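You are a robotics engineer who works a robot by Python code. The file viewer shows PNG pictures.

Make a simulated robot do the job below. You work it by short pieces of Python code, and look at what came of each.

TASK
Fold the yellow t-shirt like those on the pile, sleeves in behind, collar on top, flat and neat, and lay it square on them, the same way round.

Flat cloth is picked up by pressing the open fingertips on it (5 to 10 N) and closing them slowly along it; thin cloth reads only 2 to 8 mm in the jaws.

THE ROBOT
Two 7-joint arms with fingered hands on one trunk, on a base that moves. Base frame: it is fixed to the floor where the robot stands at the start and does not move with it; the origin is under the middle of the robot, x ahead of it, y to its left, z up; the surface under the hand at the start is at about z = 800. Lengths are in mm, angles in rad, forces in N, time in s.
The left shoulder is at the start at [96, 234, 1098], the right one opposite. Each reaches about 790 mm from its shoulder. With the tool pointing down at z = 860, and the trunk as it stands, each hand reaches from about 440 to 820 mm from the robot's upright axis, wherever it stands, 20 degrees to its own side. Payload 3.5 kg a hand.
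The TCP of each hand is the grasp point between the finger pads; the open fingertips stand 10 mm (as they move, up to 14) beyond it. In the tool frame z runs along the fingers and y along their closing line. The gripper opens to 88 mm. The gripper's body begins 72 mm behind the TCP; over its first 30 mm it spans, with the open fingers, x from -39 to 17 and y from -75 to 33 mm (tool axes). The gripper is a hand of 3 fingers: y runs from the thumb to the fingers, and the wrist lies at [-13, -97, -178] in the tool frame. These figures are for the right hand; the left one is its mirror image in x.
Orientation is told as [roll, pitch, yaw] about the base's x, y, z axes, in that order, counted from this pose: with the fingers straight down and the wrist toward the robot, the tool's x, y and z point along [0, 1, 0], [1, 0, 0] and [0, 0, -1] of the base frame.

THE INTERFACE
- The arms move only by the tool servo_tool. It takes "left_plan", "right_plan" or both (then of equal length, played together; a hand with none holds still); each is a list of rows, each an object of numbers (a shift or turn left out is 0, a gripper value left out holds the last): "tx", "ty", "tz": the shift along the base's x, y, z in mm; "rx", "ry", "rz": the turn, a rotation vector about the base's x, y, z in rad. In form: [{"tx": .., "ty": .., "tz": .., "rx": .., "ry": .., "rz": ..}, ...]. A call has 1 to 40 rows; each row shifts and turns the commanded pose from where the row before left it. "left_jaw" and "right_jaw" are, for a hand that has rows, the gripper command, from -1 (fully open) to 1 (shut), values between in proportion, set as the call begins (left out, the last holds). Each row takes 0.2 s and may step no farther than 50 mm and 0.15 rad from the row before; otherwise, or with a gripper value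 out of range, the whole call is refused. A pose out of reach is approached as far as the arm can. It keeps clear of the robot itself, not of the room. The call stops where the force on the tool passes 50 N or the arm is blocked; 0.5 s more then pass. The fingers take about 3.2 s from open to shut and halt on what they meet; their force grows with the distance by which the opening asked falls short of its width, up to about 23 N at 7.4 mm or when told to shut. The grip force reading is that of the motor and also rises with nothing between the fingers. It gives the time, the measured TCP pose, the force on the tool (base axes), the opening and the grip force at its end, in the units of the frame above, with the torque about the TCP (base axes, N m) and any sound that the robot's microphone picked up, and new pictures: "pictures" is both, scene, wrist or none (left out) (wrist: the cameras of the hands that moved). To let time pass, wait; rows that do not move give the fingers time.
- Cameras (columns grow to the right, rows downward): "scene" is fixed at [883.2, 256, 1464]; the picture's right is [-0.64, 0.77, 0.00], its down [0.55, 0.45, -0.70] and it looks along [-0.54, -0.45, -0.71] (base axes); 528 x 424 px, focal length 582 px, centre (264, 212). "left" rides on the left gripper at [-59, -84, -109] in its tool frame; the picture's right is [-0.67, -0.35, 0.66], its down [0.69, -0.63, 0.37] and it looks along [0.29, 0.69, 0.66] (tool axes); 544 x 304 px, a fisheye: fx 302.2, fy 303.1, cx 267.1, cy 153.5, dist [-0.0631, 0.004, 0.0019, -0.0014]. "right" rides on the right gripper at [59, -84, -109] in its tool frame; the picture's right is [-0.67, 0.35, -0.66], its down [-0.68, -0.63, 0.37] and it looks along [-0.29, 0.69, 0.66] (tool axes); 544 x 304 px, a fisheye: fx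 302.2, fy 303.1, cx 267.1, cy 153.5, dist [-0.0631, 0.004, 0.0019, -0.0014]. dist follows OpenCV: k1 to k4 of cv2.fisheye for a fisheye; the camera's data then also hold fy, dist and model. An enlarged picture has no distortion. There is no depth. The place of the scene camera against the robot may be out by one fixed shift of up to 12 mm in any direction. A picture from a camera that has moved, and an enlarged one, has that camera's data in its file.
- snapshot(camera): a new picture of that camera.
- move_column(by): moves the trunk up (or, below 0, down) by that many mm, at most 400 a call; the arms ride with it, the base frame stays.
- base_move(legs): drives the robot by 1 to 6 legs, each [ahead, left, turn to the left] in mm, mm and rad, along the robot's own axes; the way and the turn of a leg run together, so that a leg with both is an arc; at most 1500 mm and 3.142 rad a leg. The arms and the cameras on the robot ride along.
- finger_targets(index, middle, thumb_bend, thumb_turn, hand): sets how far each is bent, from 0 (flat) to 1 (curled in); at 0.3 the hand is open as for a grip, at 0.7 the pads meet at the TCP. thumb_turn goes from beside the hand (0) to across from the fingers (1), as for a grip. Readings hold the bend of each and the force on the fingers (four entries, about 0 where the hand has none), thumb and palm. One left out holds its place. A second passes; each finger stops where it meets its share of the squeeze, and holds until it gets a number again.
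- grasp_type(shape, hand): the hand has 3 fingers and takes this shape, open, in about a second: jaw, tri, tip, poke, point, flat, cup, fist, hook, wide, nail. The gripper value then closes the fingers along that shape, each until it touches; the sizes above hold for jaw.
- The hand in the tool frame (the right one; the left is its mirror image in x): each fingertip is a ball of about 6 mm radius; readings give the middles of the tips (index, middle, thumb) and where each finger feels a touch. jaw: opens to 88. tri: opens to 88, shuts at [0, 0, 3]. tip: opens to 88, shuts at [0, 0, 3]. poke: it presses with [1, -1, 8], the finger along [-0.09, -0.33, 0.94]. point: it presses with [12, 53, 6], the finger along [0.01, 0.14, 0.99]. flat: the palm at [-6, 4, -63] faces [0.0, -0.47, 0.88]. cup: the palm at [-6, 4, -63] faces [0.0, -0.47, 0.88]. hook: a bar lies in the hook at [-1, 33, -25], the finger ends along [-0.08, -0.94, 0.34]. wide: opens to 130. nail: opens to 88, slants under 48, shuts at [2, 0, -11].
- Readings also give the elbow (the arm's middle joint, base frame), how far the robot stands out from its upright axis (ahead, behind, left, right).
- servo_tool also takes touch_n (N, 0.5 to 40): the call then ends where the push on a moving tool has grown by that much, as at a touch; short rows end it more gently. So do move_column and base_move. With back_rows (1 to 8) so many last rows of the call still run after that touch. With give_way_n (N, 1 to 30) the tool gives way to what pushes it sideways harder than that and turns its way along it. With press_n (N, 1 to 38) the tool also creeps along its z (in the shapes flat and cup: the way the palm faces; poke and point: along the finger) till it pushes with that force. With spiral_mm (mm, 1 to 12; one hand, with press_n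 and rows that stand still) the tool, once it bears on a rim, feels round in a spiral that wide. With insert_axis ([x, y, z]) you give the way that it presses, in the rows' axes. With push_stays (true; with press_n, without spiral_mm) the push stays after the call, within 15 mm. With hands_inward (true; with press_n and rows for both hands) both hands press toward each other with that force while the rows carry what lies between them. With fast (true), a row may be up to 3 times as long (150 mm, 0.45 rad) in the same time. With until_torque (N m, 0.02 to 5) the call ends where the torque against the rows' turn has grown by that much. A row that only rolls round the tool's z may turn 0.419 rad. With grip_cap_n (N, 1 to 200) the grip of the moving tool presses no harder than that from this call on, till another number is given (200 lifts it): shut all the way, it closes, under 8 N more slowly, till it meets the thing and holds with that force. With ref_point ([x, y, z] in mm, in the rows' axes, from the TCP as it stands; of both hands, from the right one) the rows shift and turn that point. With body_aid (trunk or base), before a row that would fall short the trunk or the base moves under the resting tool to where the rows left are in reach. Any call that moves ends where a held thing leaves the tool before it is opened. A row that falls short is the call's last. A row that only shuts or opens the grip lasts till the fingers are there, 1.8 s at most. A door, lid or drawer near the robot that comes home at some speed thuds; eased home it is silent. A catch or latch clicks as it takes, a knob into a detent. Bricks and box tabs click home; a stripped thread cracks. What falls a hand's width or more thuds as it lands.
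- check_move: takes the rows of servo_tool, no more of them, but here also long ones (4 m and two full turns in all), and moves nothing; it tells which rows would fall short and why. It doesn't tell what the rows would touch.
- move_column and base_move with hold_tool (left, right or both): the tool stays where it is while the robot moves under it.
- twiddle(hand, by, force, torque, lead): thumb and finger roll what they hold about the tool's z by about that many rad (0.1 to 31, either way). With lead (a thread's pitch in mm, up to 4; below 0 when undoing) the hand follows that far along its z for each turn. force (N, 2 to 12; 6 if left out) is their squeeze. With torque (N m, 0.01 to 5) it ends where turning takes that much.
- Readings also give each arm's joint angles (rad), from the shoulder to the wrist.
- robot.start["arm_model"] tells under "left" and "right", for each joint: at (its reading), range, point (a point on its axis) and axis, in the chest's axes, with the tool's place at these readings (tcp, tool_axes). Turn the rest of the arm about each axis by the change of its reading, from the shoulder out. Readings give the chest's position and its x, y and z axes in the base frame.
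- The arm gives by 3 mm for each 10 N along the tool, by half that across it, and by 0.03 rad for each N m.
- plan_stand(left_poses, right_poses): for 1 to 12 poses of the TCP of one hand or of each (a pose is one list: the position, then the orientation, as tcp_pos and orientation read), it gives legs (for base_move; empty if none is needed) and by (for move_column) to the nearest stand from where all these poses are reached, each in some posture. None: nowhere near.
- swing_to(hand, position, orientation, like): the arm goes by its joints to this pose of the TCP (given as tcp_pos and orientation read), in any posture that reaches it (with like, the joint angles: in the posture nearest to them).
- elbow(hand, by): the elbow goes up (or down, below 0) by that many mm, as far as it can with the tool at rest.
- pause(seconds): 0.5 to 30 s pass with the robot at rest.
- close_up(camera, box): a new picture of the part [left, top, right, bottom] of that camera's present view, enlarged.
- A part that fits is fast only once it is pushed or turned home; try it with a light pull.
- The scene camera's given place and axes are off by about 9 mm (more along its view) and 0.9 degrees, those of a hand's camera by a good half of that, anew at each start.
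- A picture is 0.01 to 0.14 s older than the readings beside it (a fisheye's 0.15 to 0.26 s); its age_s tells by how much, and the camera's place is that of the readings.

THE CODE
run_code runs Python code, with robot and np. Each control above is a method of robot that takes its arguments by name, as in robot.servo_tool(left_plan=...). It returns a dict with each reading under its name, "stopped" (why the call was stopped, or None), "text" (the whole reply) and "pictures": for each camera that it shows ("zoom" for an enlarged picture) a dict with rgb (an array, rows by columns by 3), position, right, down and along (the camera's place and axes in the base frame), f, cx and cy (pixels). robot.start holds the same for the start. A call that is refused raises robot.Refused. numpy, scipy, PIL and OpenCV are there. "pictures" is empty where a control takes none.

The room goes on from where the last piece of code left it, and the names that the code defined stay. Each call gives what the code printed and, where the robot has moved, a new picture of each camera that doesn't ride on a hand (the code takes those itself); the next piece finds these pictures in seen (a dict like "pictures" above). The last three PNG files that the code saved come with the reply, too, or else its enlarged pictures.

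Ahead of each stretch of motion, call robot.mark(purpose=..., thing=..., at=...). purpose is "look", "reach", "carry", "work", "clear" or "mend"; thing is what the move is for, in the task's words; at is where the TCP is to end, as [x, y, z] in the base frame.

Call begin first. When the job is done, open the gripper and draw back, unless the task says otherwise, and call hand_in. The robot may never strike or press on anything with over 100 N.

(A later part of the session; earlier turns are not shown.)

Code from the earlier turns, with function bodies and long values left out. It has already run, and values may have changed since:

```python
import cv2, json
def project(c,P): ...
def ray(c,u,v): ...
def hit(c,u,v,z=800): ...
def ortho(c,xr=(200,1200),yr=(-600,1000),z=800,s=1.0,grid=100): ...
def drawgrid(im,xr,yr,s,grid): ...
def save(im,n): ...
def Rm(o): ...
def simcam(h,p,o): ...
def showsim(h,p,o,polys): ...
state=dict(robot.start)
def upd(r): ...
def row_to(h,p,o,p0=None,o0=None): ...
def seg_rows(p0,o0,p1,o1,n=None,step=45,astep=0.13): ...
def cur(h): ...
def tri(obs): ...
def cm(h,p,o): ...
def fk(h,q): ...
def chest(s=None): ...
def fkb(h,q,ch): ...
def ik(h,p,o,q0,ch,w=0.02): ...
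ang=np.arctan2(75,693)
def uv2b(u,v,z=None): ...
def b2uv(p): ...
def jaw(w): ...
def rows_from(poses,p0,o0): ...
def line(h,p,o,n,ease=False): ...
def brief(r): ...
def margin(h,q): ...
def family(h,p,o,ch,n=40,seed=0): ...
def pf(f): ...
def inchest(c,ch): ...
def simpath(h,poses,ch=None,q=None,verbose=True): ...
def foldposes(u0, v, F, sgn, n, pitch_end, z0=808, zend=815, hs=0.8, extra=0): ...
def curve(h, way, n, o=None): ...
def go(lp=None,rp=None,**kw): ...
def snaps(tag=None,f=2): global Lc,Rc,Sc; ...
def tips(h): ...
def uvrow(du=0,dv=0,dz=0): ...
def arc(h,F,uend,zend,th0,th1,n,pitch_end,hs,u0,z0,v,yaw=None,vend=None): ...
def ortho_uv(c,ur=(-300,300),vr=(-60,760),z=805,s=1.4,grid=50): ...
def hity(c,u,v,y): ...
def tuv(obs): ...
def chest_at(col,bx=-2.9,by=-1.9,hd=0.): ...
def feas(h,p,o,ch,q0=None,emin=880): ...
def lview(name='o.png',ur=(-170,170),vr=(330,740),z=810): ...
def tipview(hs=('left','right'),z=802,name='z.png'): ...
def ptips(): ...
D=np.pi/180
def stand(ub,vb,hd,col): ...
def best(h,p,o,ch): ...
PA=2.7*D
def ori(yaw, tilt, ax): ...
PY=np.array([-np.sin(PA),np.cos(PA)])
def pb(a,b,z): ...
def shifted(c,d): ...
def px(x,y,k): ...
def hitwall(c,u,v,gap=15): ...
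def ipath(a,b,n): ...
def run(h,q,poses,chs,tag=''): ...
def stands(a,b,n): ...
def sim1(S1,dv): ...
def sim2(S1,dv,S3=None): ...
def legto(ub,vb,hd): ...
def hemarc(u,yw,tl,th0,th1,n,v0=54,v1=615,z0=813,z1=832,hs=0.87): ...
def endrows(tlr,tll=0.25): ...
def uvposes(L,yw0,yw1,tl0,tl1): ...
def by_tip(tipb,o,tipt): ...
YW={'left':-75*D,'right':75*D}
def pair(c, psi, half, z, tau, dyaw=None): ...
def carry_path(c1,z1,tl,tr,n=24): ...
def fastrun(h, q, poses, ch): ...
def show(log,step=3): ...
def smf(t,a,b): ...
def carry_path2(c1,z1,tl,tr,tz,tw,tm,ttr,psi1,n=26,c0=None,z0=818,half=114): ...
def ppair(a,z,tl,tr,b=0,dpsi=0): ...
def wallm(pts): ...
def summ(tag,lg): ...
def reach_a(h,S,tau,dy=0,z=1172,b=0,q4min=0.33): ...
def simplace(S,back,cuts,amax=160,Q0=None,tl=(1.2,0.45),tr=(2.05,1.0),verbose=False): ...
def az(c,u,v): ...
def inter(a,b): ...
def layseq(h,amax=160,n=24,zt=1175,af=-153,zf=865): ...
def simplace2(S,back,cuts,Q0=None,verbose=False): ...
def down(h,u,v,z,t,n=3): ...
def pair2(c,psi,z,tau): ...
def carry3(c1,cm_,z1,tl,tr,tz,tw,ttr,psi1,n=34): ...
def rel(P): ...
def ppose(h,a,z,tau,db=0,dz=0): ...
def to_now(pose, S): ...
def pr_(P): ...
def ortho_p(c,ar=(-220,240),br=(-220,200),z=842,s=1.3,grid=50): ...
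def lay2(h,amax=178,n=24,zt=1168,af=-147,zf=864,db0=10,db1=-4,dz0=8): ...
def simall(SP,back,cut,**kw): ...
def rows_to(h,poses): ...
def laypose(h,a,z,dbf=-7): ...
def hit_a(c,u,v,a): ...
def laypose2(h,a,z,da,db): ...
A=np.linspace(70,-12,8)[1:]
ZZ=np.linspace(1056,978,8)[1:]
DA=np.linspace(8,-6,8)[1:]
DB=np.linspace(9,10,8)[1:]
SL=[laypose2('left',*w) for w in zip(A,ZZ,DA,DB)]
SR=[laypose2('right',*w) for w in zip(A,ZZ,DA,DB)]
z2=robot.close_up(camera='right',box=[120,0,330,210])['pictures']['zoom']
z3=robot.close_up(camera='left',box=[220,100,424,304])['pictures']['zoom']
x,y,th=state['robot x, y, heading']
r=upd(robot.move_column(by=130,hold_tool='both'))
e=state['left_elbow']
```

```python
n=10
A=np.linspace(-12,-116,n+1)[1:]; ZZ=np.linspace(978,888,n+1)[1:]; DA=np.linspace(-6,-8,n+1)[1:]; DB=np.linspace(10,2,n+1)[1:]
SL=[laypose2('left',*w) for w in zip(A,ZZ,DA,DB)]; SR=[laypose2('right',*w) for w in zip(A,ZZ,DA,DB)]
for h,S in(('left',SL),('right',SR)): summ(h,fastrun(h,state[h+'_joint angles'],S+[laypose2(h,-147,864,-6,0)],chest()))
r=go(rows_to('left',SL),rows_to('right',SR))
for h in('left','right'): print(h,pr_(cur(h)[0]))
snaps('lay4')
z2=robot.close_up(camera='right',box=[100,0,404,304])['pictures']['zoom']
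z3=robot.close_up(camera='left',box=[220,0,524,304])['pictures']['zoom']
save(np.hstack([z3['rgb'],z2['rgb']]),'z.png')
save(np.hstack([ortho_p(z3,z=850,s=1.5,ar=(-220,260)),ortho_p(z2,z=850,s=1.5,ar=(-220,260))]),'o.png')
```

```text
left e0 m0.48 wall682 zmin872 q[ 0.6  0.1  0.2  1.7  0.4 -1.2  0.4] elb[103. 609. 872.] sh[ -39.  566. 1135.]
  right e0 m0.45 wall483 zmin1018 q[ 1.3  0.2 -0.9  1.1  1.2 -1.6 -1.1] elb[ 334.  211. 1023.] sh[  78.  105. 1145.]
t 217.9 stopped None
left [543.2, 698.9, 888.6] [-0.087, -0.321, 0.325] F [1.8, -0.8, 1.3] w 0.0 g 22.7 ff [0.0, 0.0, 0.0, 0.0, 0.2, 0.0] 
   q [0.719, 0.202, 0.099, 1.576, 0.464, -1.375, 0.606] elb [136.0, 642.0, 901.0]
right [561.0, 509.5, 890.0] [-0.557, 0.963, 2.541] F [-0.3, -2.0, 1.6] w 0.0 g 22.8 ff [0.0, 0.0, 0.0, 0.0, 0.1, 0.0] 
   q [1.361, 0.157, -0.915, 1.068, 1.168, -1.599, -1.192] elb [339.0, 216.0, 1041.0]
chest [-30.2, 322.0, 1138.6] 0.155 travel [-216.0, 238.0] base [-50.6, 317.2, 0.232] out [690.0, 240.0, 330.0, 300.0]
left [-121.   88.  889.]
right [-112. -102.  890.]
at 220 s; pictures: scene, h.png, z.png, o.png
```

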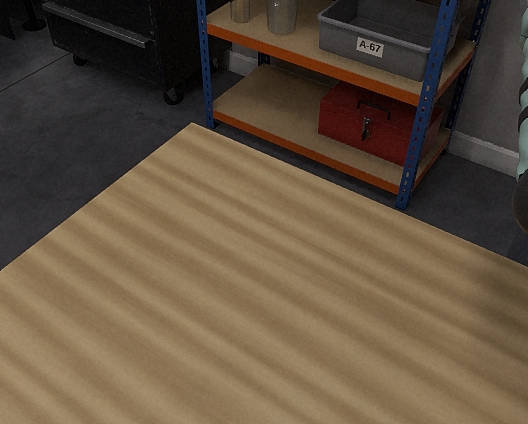

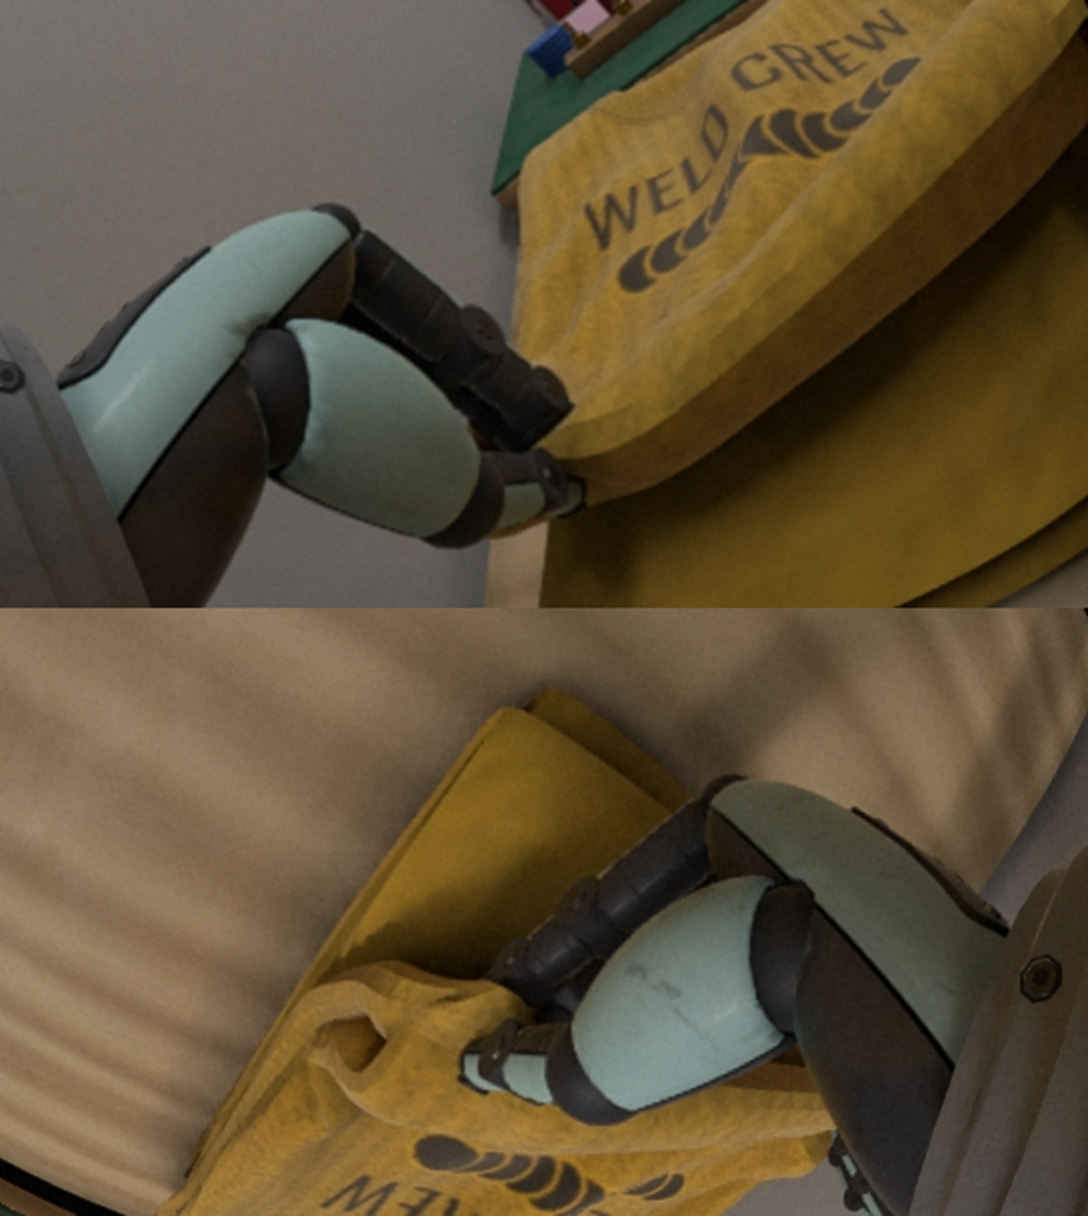

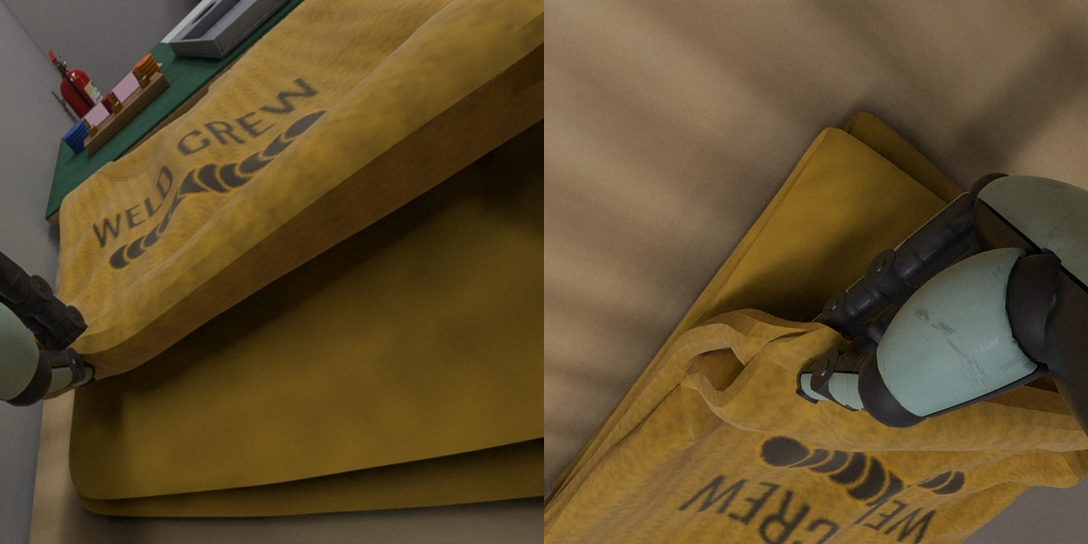

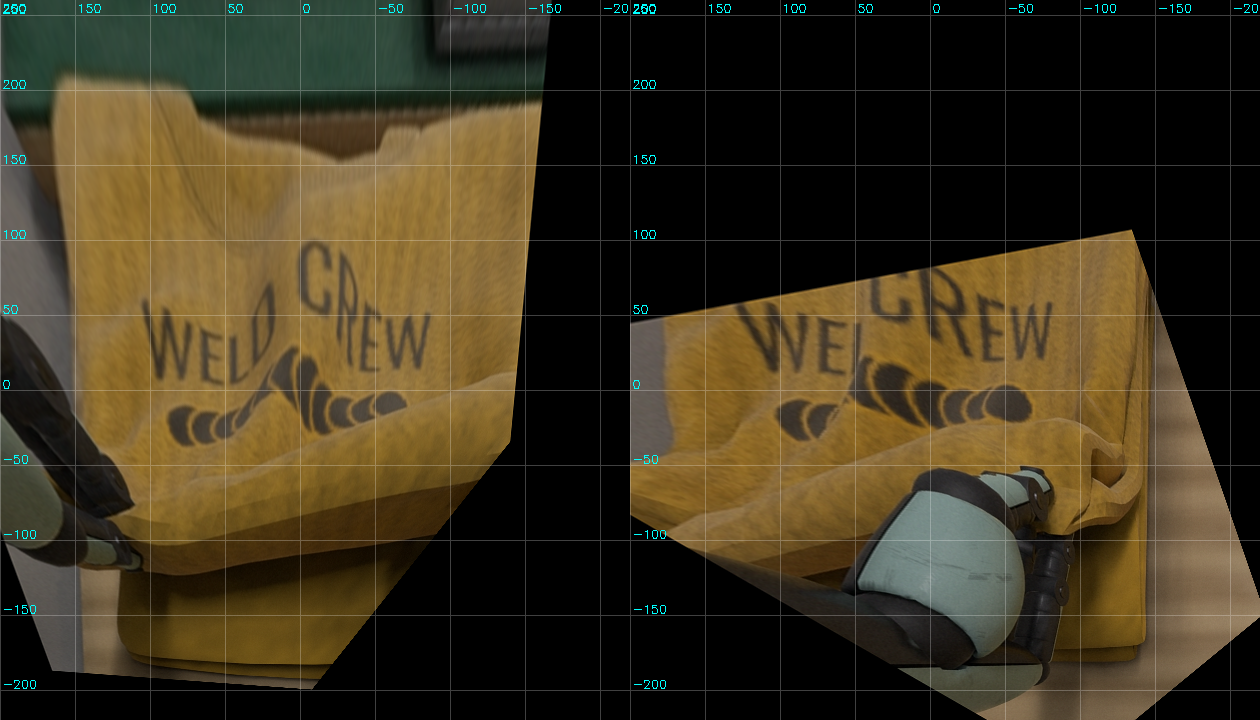

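```python
zl=robot.close_up(camera='left',box=[250,0,470,220])['pictures']['zoom']
zr=robot.close_up(camera='right',box=[70,200,350,304])['pictures']['zoom']
save(cv2.resize(zl['rgb'],None,fx=2,fy=2,interpolation=cv2.INTER_CUBIC),'zl.png'); save(cv2.resize(zr['rgb'],None,fx=2,fy=2,interpolation=cv2.INTER_CUBIC),'zr.png')
print(pr_(zl['position']),pr_(zr['position']))
save(np.hstack([ortho_p(zl,z=865,s=1.5,ar=(-220,260)),ortho_p(zr,z=865,s=1.5,ar=(-220,260))]),'o.png')
```

```text
[-219.    8.  970.] [-180. -187.  995.]
at 220 s; pictures: zl.png, zr.png, o.png
```

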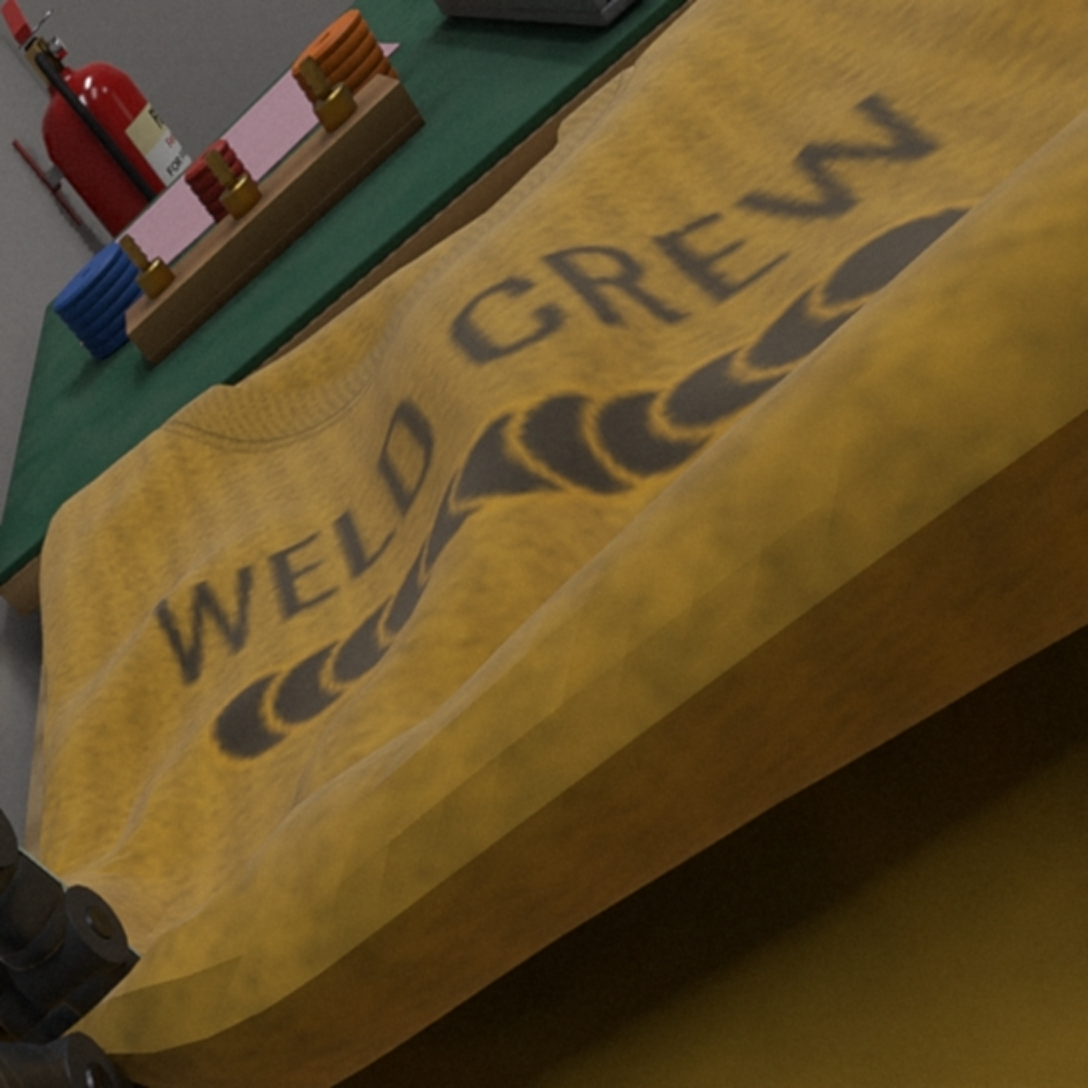

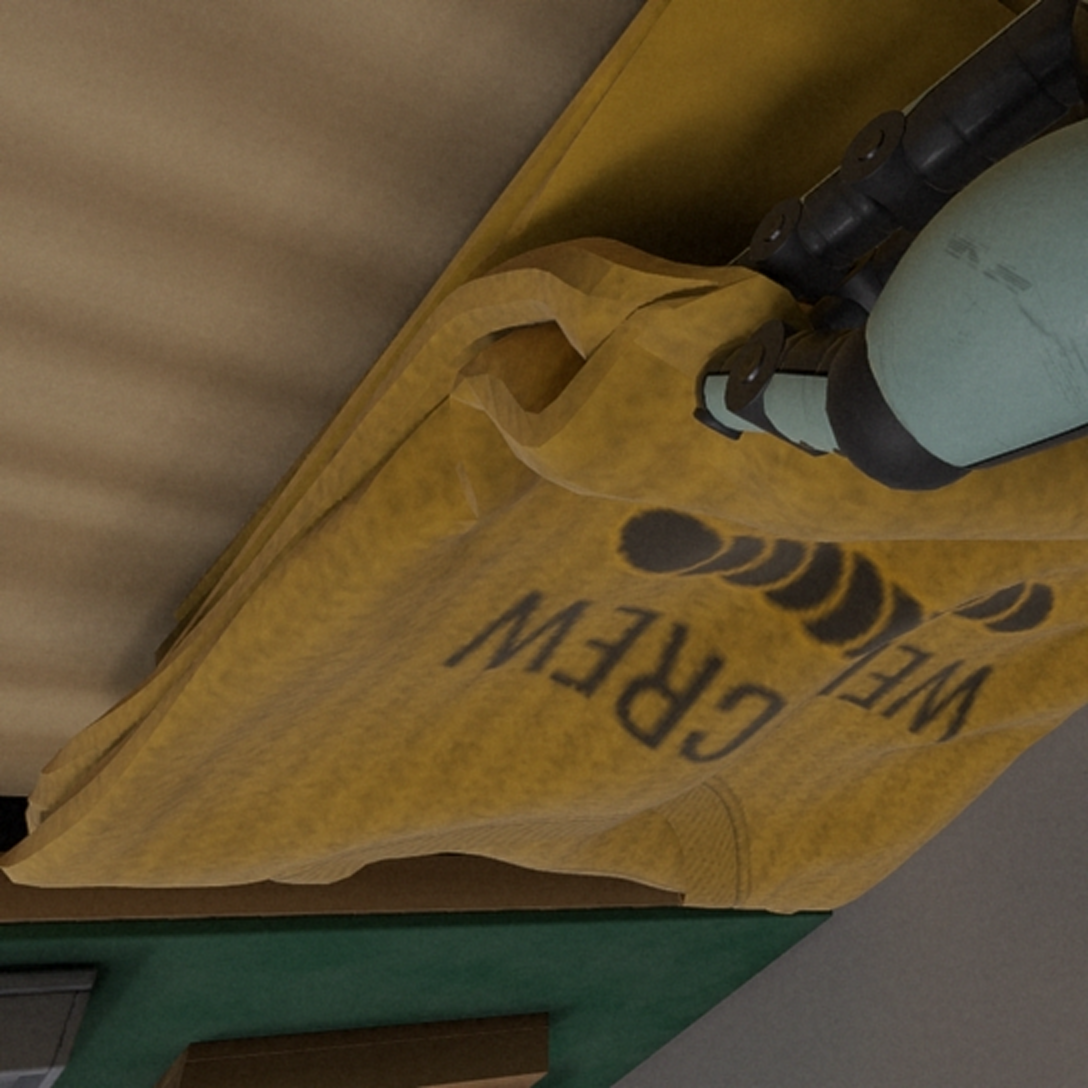

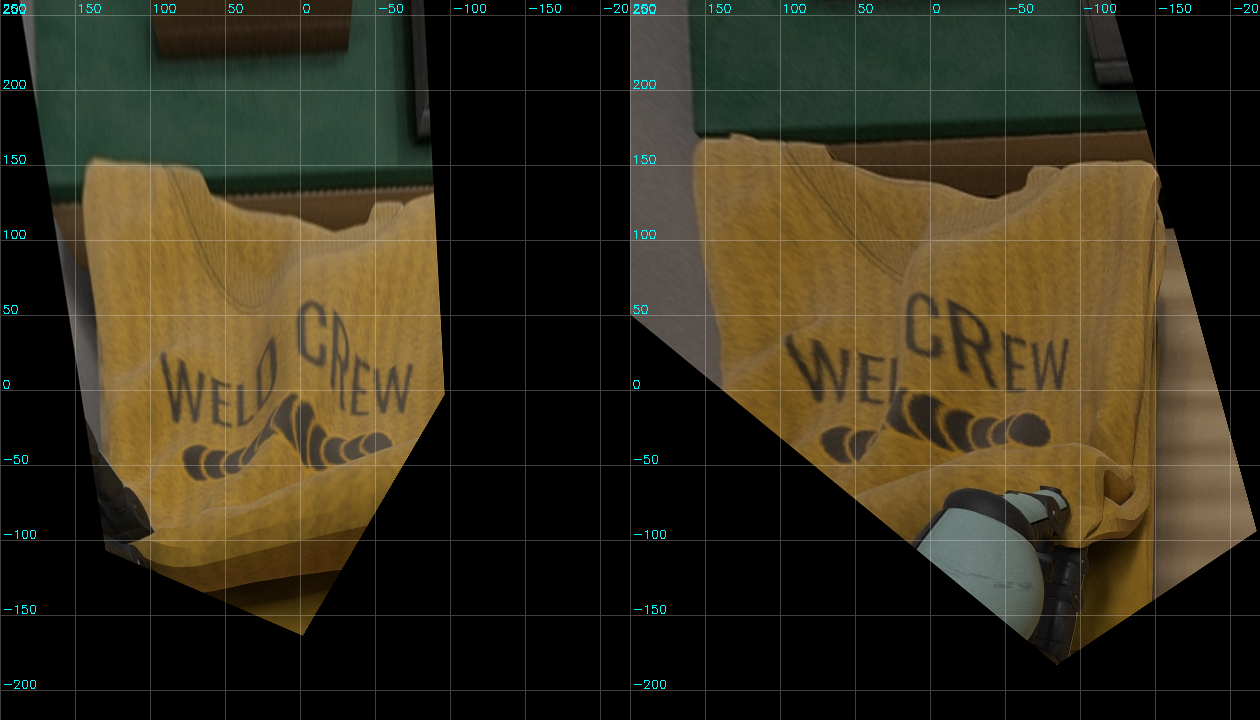

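```python
F=dict(W1=((160,603),(955,737)),E1=((275,555),(880,718)),R=((546,258),(657,747)),E2=((656,238),(588,695)),W2=((878,96),(446,665)),bead=((215,735),(1052,600)),colL=((165,425),(750,910)),tipL=((225,385),(685,897)),shL=((55,512),(830,910)),tipR=((562,125),(355,873)))
for k,(a,b) in F.items():
    P,e=tri([(zl,a[0]/2,a[1]/2),(zr,b[0]/2,b[1]/2)]); print(k,pr_(P),e)
for h in('left','right'): print(h,[pr_(t).tolist() for t in tips(h)])
```

```text
W1 [ 29.  93. 865.] [np.float64(2.2), np.float64(2.2)]
E1 [ 33.  64. 857.] [np.float64(4.3), np.float64(4.3)]
R [ 45. -21. 870.] [np.float64(2.6), np.float64(2.6)]
E2 [ 48. -42. 856.] [np.float64(2.4), np.float64(2.4)]
W2 [ 47. -85. 854.] [np.float64(3.1), np.float64(3.1)]
bead [-35.  82. 858.] [np.float64(0.5), np.float64(0.5)]
colL [144.  88. 870.] [np.float64(4.1), np.float64(4.1)]
tipL [154.  66. 863.] [np.float64(3.1), np.float64(3.1)]
shL [158. 143. 866.] [np.float64(2.8), np.float64(2.8)]
tipR [164. -56. 854.] [np.float64(2.2), np.float64(2.2)]
left [[-120.0, 83.0, 886.0], [-119.0, 96.0, 885.0], [-132.0, 90.0, 882.0]]
right [[-112.0, -108.0, 886.0], [-109.0, -92.0, 890.0], [-103.0, -106.0, 900.0]]
at 220 s; pictures: none, as the robot has not moved
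```

```python
def pose_ab(h,a,b,z,tau): return (pb(a,b,z),ori(PA+np.pi/2+YW[h],-tau,PY))
wl=[(-127,87,884,.34),(-133,86,878,.36),(-138,85,872,.38),(-142,84,867,.40),(-145,84,863,.42)]
wr=[(-121,-103,886,1.06),(-130,-105,881,1.04),(-138,-106,876,1.02),(-144,-107,871,1.01),(-149,-108,866,1.0)]
SL=[pose_ab('left',*w) for w in wl]; SR=[pose_ab('right',*w) for w in wr]
r=go(rows_to('left',SL),rows_to('right',SR))
for h in('left','right'): print(h,pr_(cur(h)[0]),[pr_(t).tolist() for t in tips(h)])
snaps('lay5')
zl=robot.close_up(camera='left',box=[220,0,524,304])['pictures']['zoom']
zr=robot.close_up(camera='right',box=[70,120,370,304])['pictures']['zoom']
save(cv2.resize(np.hstack([zl['rgb'],zr['rgb']]),None,fx=1.5,fy=1.5,interpolation=cv2.INTER_CUBIC),'z.png')
save(np.hstack([ortho_p(zl,z=857,s=1.5,ar=(-220,260)),ortho_p(zr,z=857,s=1.5,ar=(-220,260))]),'o.png')
```

```text
t 221.5 stopped None
left [518.8, 694.4, 864.1] [-0.119, -0.407, 0.335] F [3.0, -1.3, 3.3] w 0.0 g 22.9 ff [0.0, 0.0, 0.0, 0.0, 0.0, 0.0] 
   q [0.564, 0.22, 0.044, 1.681, 0.414, -1.203, 0.609] elb [92.0, 646.0, 876.0]
right [523.9, 501.8, 865.8] [-0.487, 0.918, 2.601] F [0.8, -1.5, 1.9] w 0.0 g 23.3 ff [0.0, 0.1, 0.0, 0.0, 0.0, 0.1] 
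   q [1.283, 0.178, -0.935, 1.208, 1.203, -1.682, -1.089] elb [335.0, 202.0, 1020.0]
chest [-30.9, 322.0, 1139.1] 0.154 travel [-216.0, 238.0] base [-50.6, 317.2, 0.232] out [660.0, 240.0, 340.0, 300.0]
left [-145.   84.  864.] [[-145.0, 79.0, 862.0], [-143.0, 93.0, 860.0], [-156.0, 87.0, 857.0]]
right [-149. -108.  866.] [[-149.0, -114.0, 862.0], [-146.0, -97.0, 866.0], [-140.0, -112.0, 875.0]]
at 223 s; pictures: scene, h.png, z.png, o.png
```

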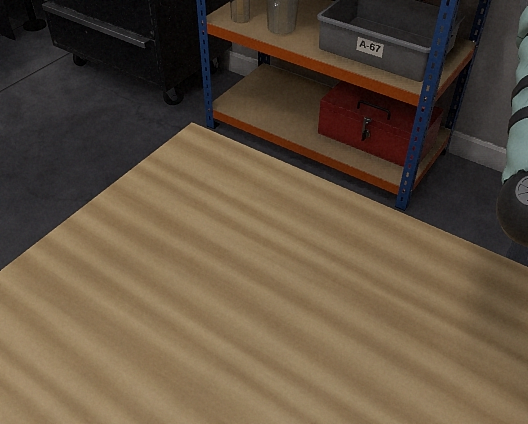

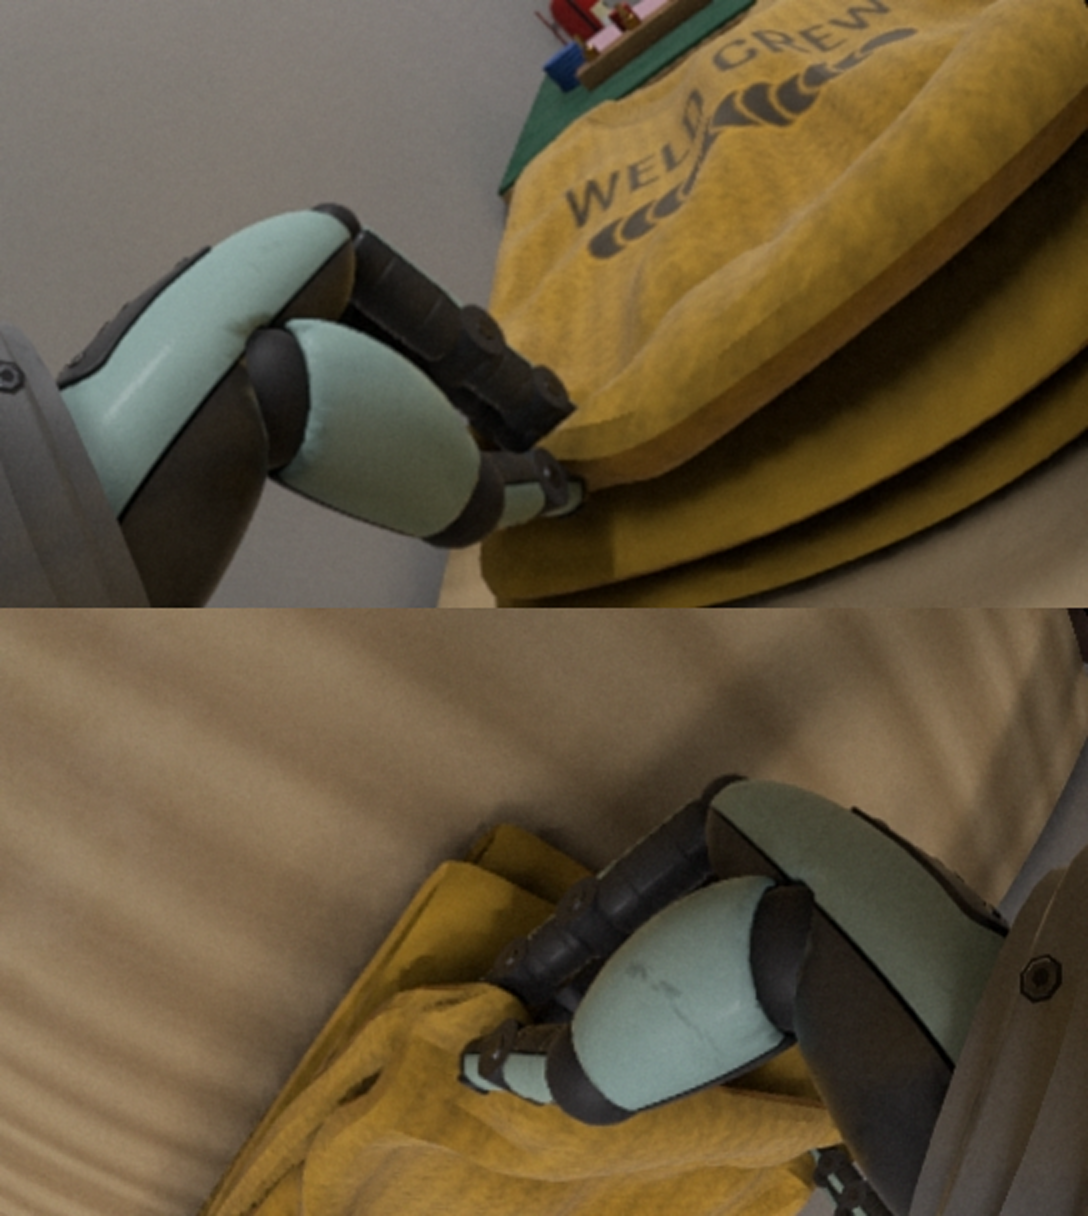

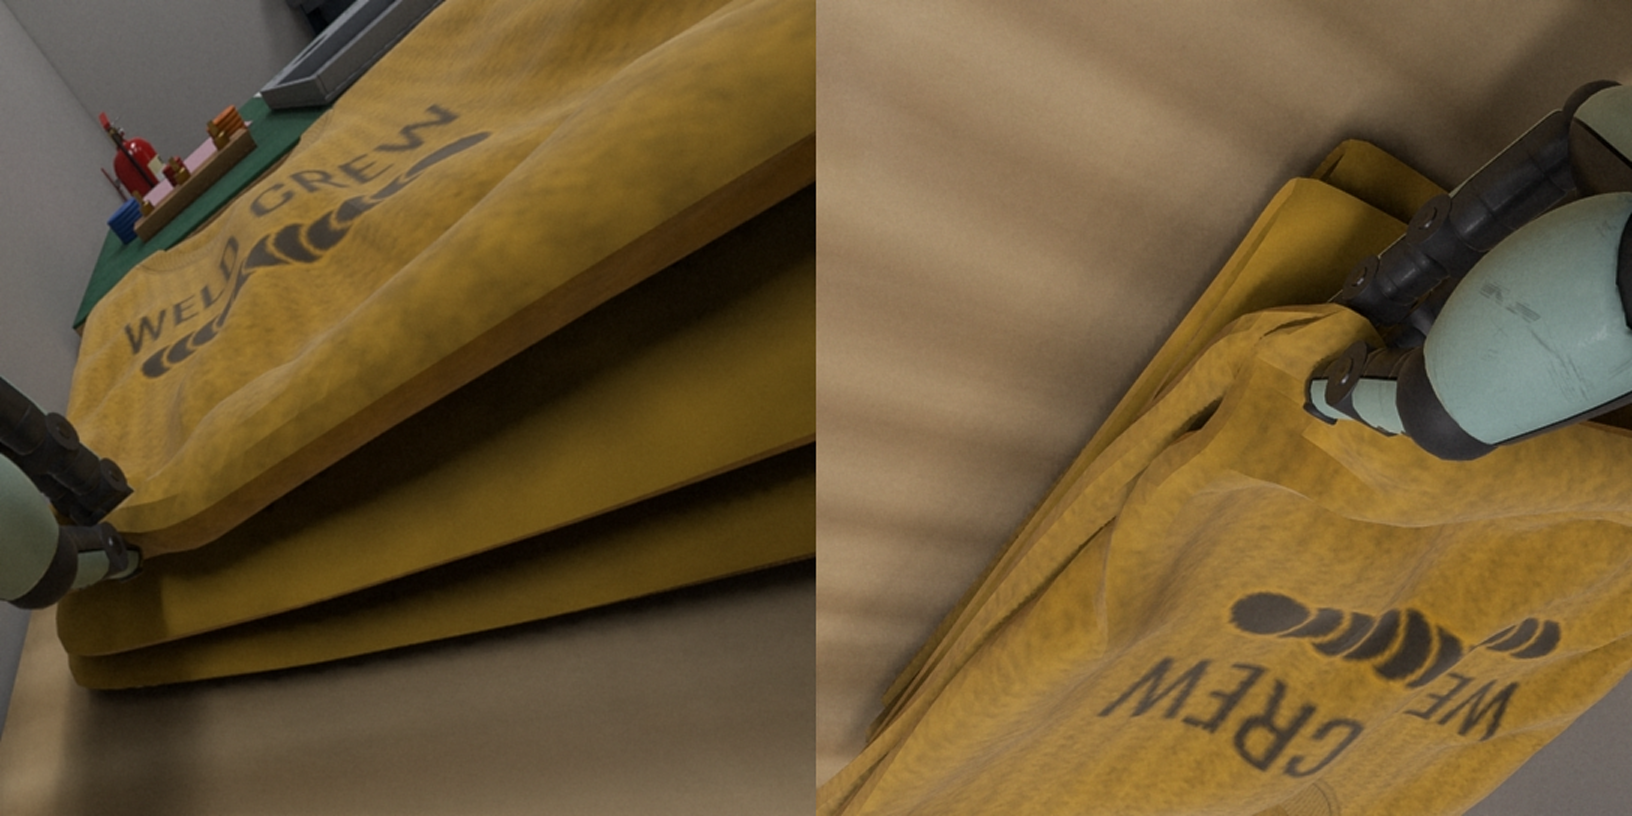

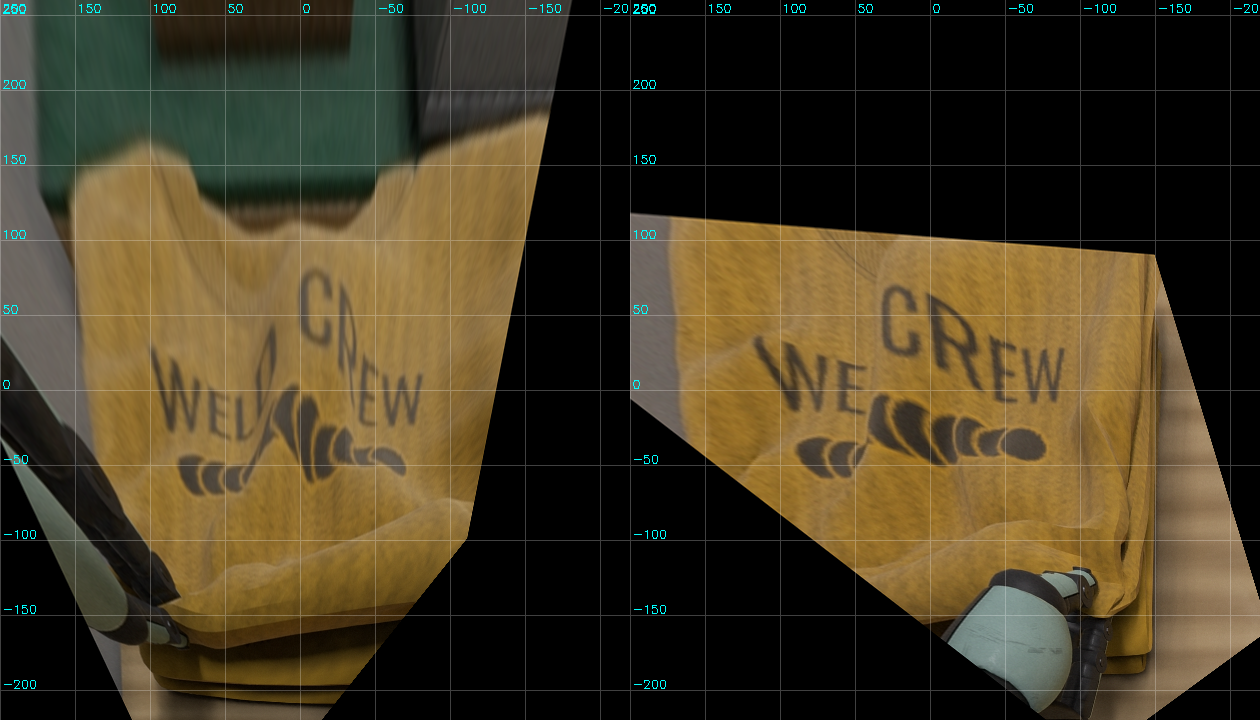

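```python
SL=[pose_ab('left',-146,85,863,.42),pose_ab('left',-147,86,862,.42)]
SR=[pose_ab('right',-151,-112,865,1.0),pose_ab('right',-152,-116,864,1.0)]
r=go(rows_to('left',SL),rows_to('right',SR))
for h in('left','right'): print(h,pr_(cur(h)[0]),[pr_(t).tolist() for t in tips(h)])
zl=robot.close_up(camera='left',box=[220,0,524,304])['pictures']['zoom']
zr=robot.close_up(camera='right',box=[70,120,370,304])['pictures']['zoom']
save(cv2.resize(np.hstack([zl['rgb'],zr['rgb']]),None,fx=1.5,fy=1.5,interpolation=cv2.INTER_CUBIC),'z.png')
save(np.hstack([ortho_p(zl,z=857,s=1.5,ar=(-220,260)),ortho_p(zr,z=857,s=1.5,ar=(-220,260))]),'o.png')
```

```text
t 223.5 stopped None
left [517.9, 694.9, 862.0] [-0.119, -0.407, 0.333] F [2.8, -2.3, 4.6] w 0.0 g 22.6 ff [0.0, 0.1, 0.0, 0.1, 0.0, 0.1] 
   q [0.559, 0.222, 0.044, 1.679, 0.414, -1.194, 0.606] elb [91.0, 646.0, 876.0]
right [521.7, 494.4, 864.6] [-0.49, 0.909, 2.59] F [-0.1, -0.2, 1.4] w 0.0 g 23.0 ff [0.0, 0.0, 0.0, 0.1, 0.0, 0.0] 
   q [1.264, 0.199, -0.934, 1.248, 1.21, -1.695, -1.07] elb [336.0, 194.0, 1017.0]
chest [-30.9, 321.5, 1139.1] 0.154 travel [-216.0, 238.0] base [-50.6, 317.2, 0.232] out [660.0, 240.0, 350.0, 300.0]
left [-146.   85.  862.] [[-146.0, 80.0, 860.0], [-145.0, 94.0, 858.0], [-157.0, 87.0, 855.0]]
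right [-152. -116.  865.] [[-152.0, -121.0, 861.0], [-149.0, -105.0, 864.0], [-143.0, -119.0, 874.0]]
at 224 s; pictures: scene, z.png, o.png
```

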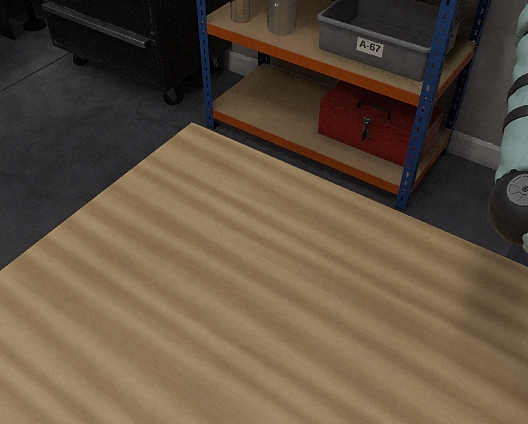

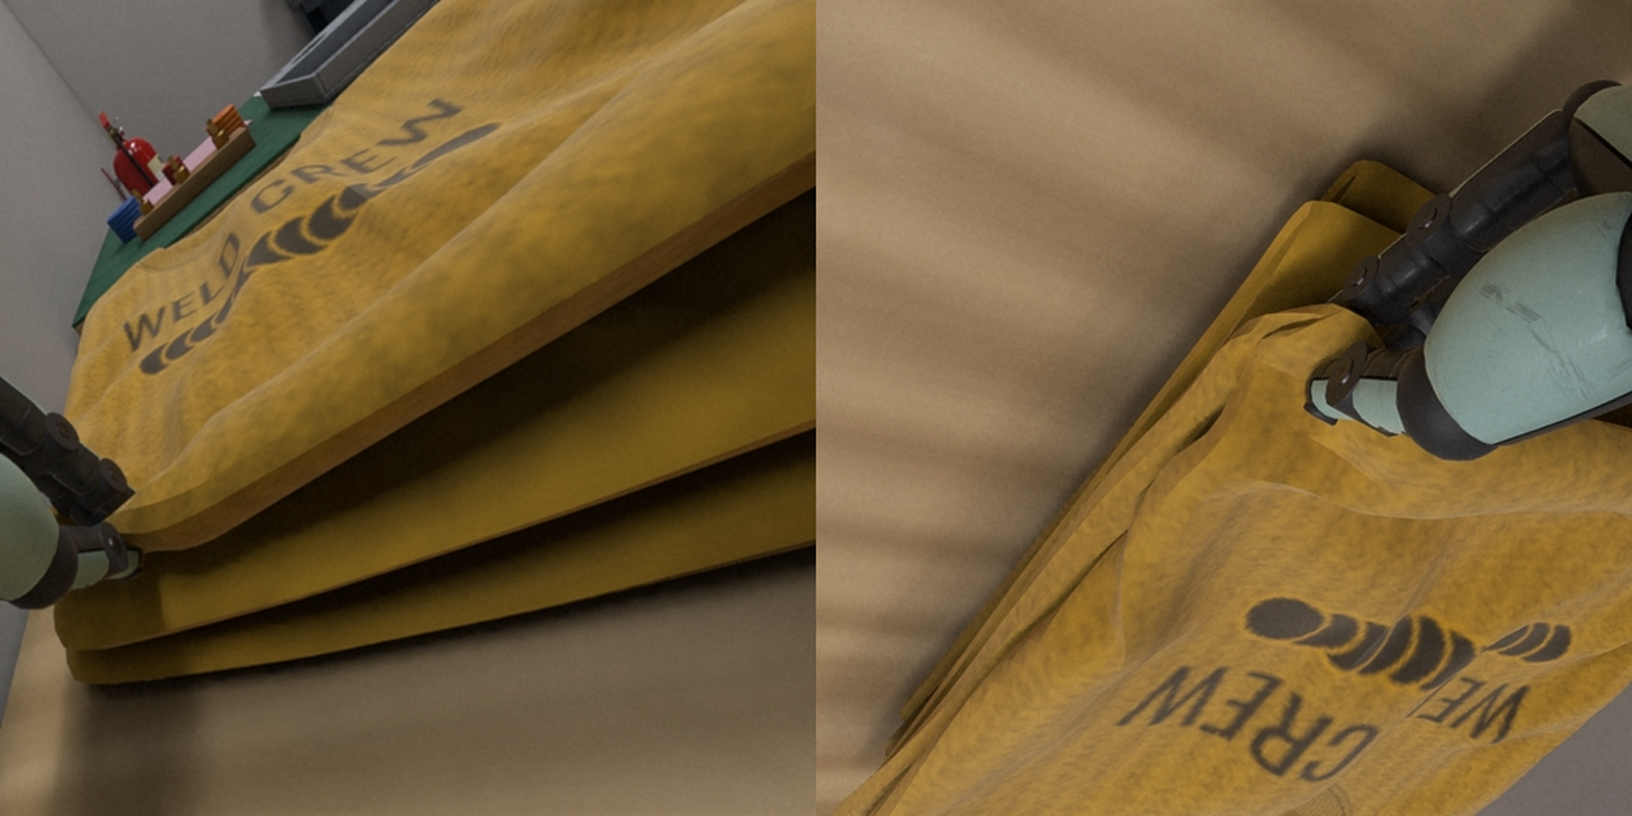

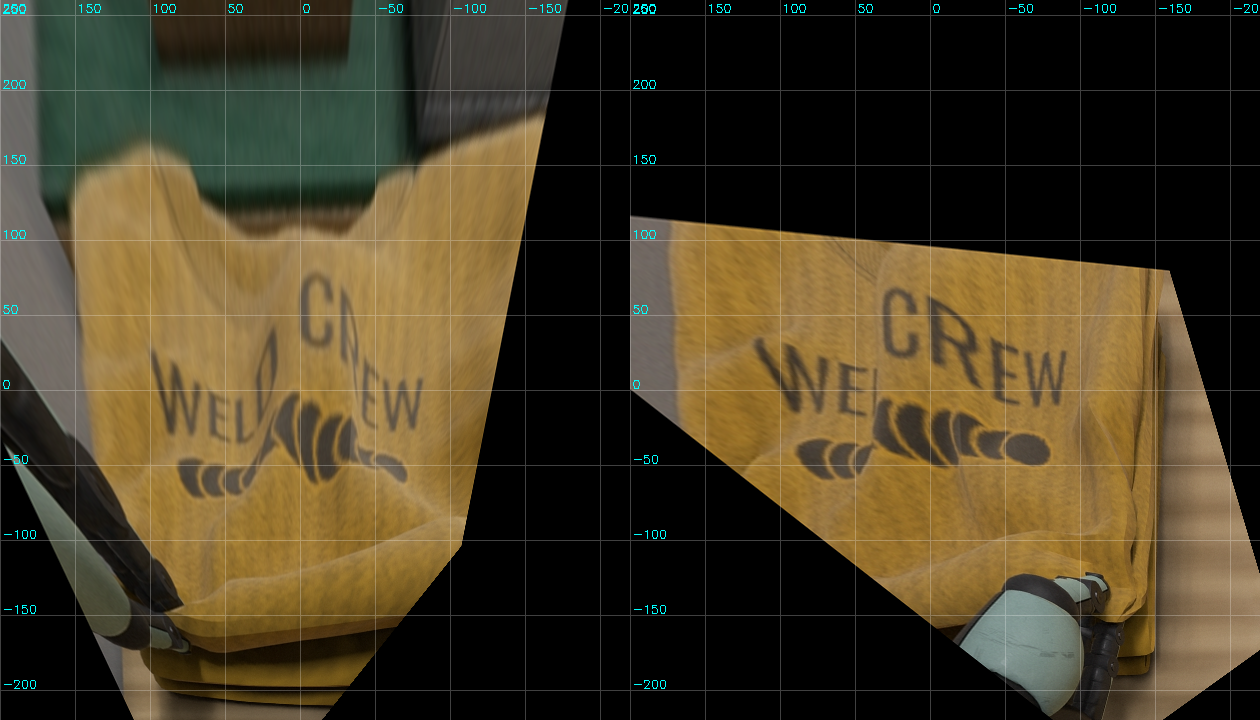

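```python
wl=[(-147,86,863,.42),(-147,86,864,.42),(-148,86,865,.42),(-148,86,866,.42),(-149,86,866,.42),(-153,86,867,.42),(-162,86,869,.42),(-174,86,872,.42),(-186,85,878,.42),(-196,83,889,.42),(-202,80,905,.42)]
wr=[(-152,-116,865,1),(-153,-116,866,1),(-154,-116,867,1),(-155,-116,867.5,1),(-157,-116,868,1),(-162,-116,868,1),(-171,-116,868,1),(-183,-116,868,1),(-195,-116,872,1),(-205,-116,883,1),(-211,-116,900,1)]
SL=[pose_ab('left',*w) for w in wl]; SR=[pose_ab('right',*w) for w in wr]
for h,S in(('left',SL),('right',SR)): summ(h,fastrun(h,state[h+'_joint angles'],S,chest()))
robot.mark(purpose='clear',thing='folded yellow t-shirt',at=[float(x) for x in SL[-1][0]])
r=go(rows_to('left',SL),rows_to('right',SR),left_jaw=jaw(32),right_jaw=jaw(32))
for h in('left','right'): print(h,pr_(cur(h)[0]),[pr_(t).tolist() for t in tips(h)])
snaps('rel5')
zl=robot.close_up(camera='left',box=[220,0,524,304])['pictures']['zoom']
zr=robot.close_up(camera='right',box=[70,120,370,304])['pictures']['zoom']
save(cv2.resize(np.hstack([zl['rgb'],zr['rgb']]),None,fx=1.5,fy=1.5,interpolation=cv2.INTER_CUBIC),'z.png')
save(np.hstack([ortho_p(zl,z=857,s=1.5,ar=(-220,260)),ortho_p(zr,z=857,s=1.5,ar=(-220,260))]),'o.png')
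```

```text
left e0 m0.55 wall685 zmin863 q[ 0.5  0.2  0.1  2.   0.5 -1.5  0.7] elb[ 68. 642. 864.] sh[ -42.  565. 1135.]
  right e0 m0.60 wall470 zmin1007 q[ 1.3  0.2 -0.9  1.5  1.3 -1.9 -0.8] elb[ 338.  186. 1015.] sh[  77.  104. 1144.]
t 227.0 stopped None
left [462.2, 687.9, 904.3] [-0.112, -0.402, 0.332] F [1.0, -1.0, -0.3] w 31.8 g 0.1 ff [0.0, 0.0, 0.1, 0.0, 0.1, 0.0] 
   q [0.475, 0.201, 0.087, 1.979, 0.522, -1.475, 0.661] elb [67.0, 640.0, 863.0]
right [462.4, 491.1, 899.8] [-0.489, 0.909, 2.601] F [-1.3, -3.2, 2.4] w 31.4 g 0.1 ff [0.1, 0.0, 0.0, 0.1, 0.0, 0.0] 
   q [1.258, 0.237, -0.948, 1.532, 1.339, -1.948, -0.789] elb [340.0, 184.0, 1017.0]
chest [-31.1, 321.8, 1139.1] 0.154 travel [-216.0, 238.0] base [-50.6, 317.2, 0.232] out [620.0, 240.0, 340.0, 300.0]
left [-202.   81.  904.] [[-181.0, 82.0, 911.0], [-184.0, 95.0, 909.0], [-222.0, 75.0, 892.0]]
right [-211. -116.  900.] [[-221.0, -112.0, 879.0], [-219.0, -99.0, 883.0], [-197.0, -124.0, 917.0]]
at 227 s; pictures: scene, h.png, z.png, o.png
```

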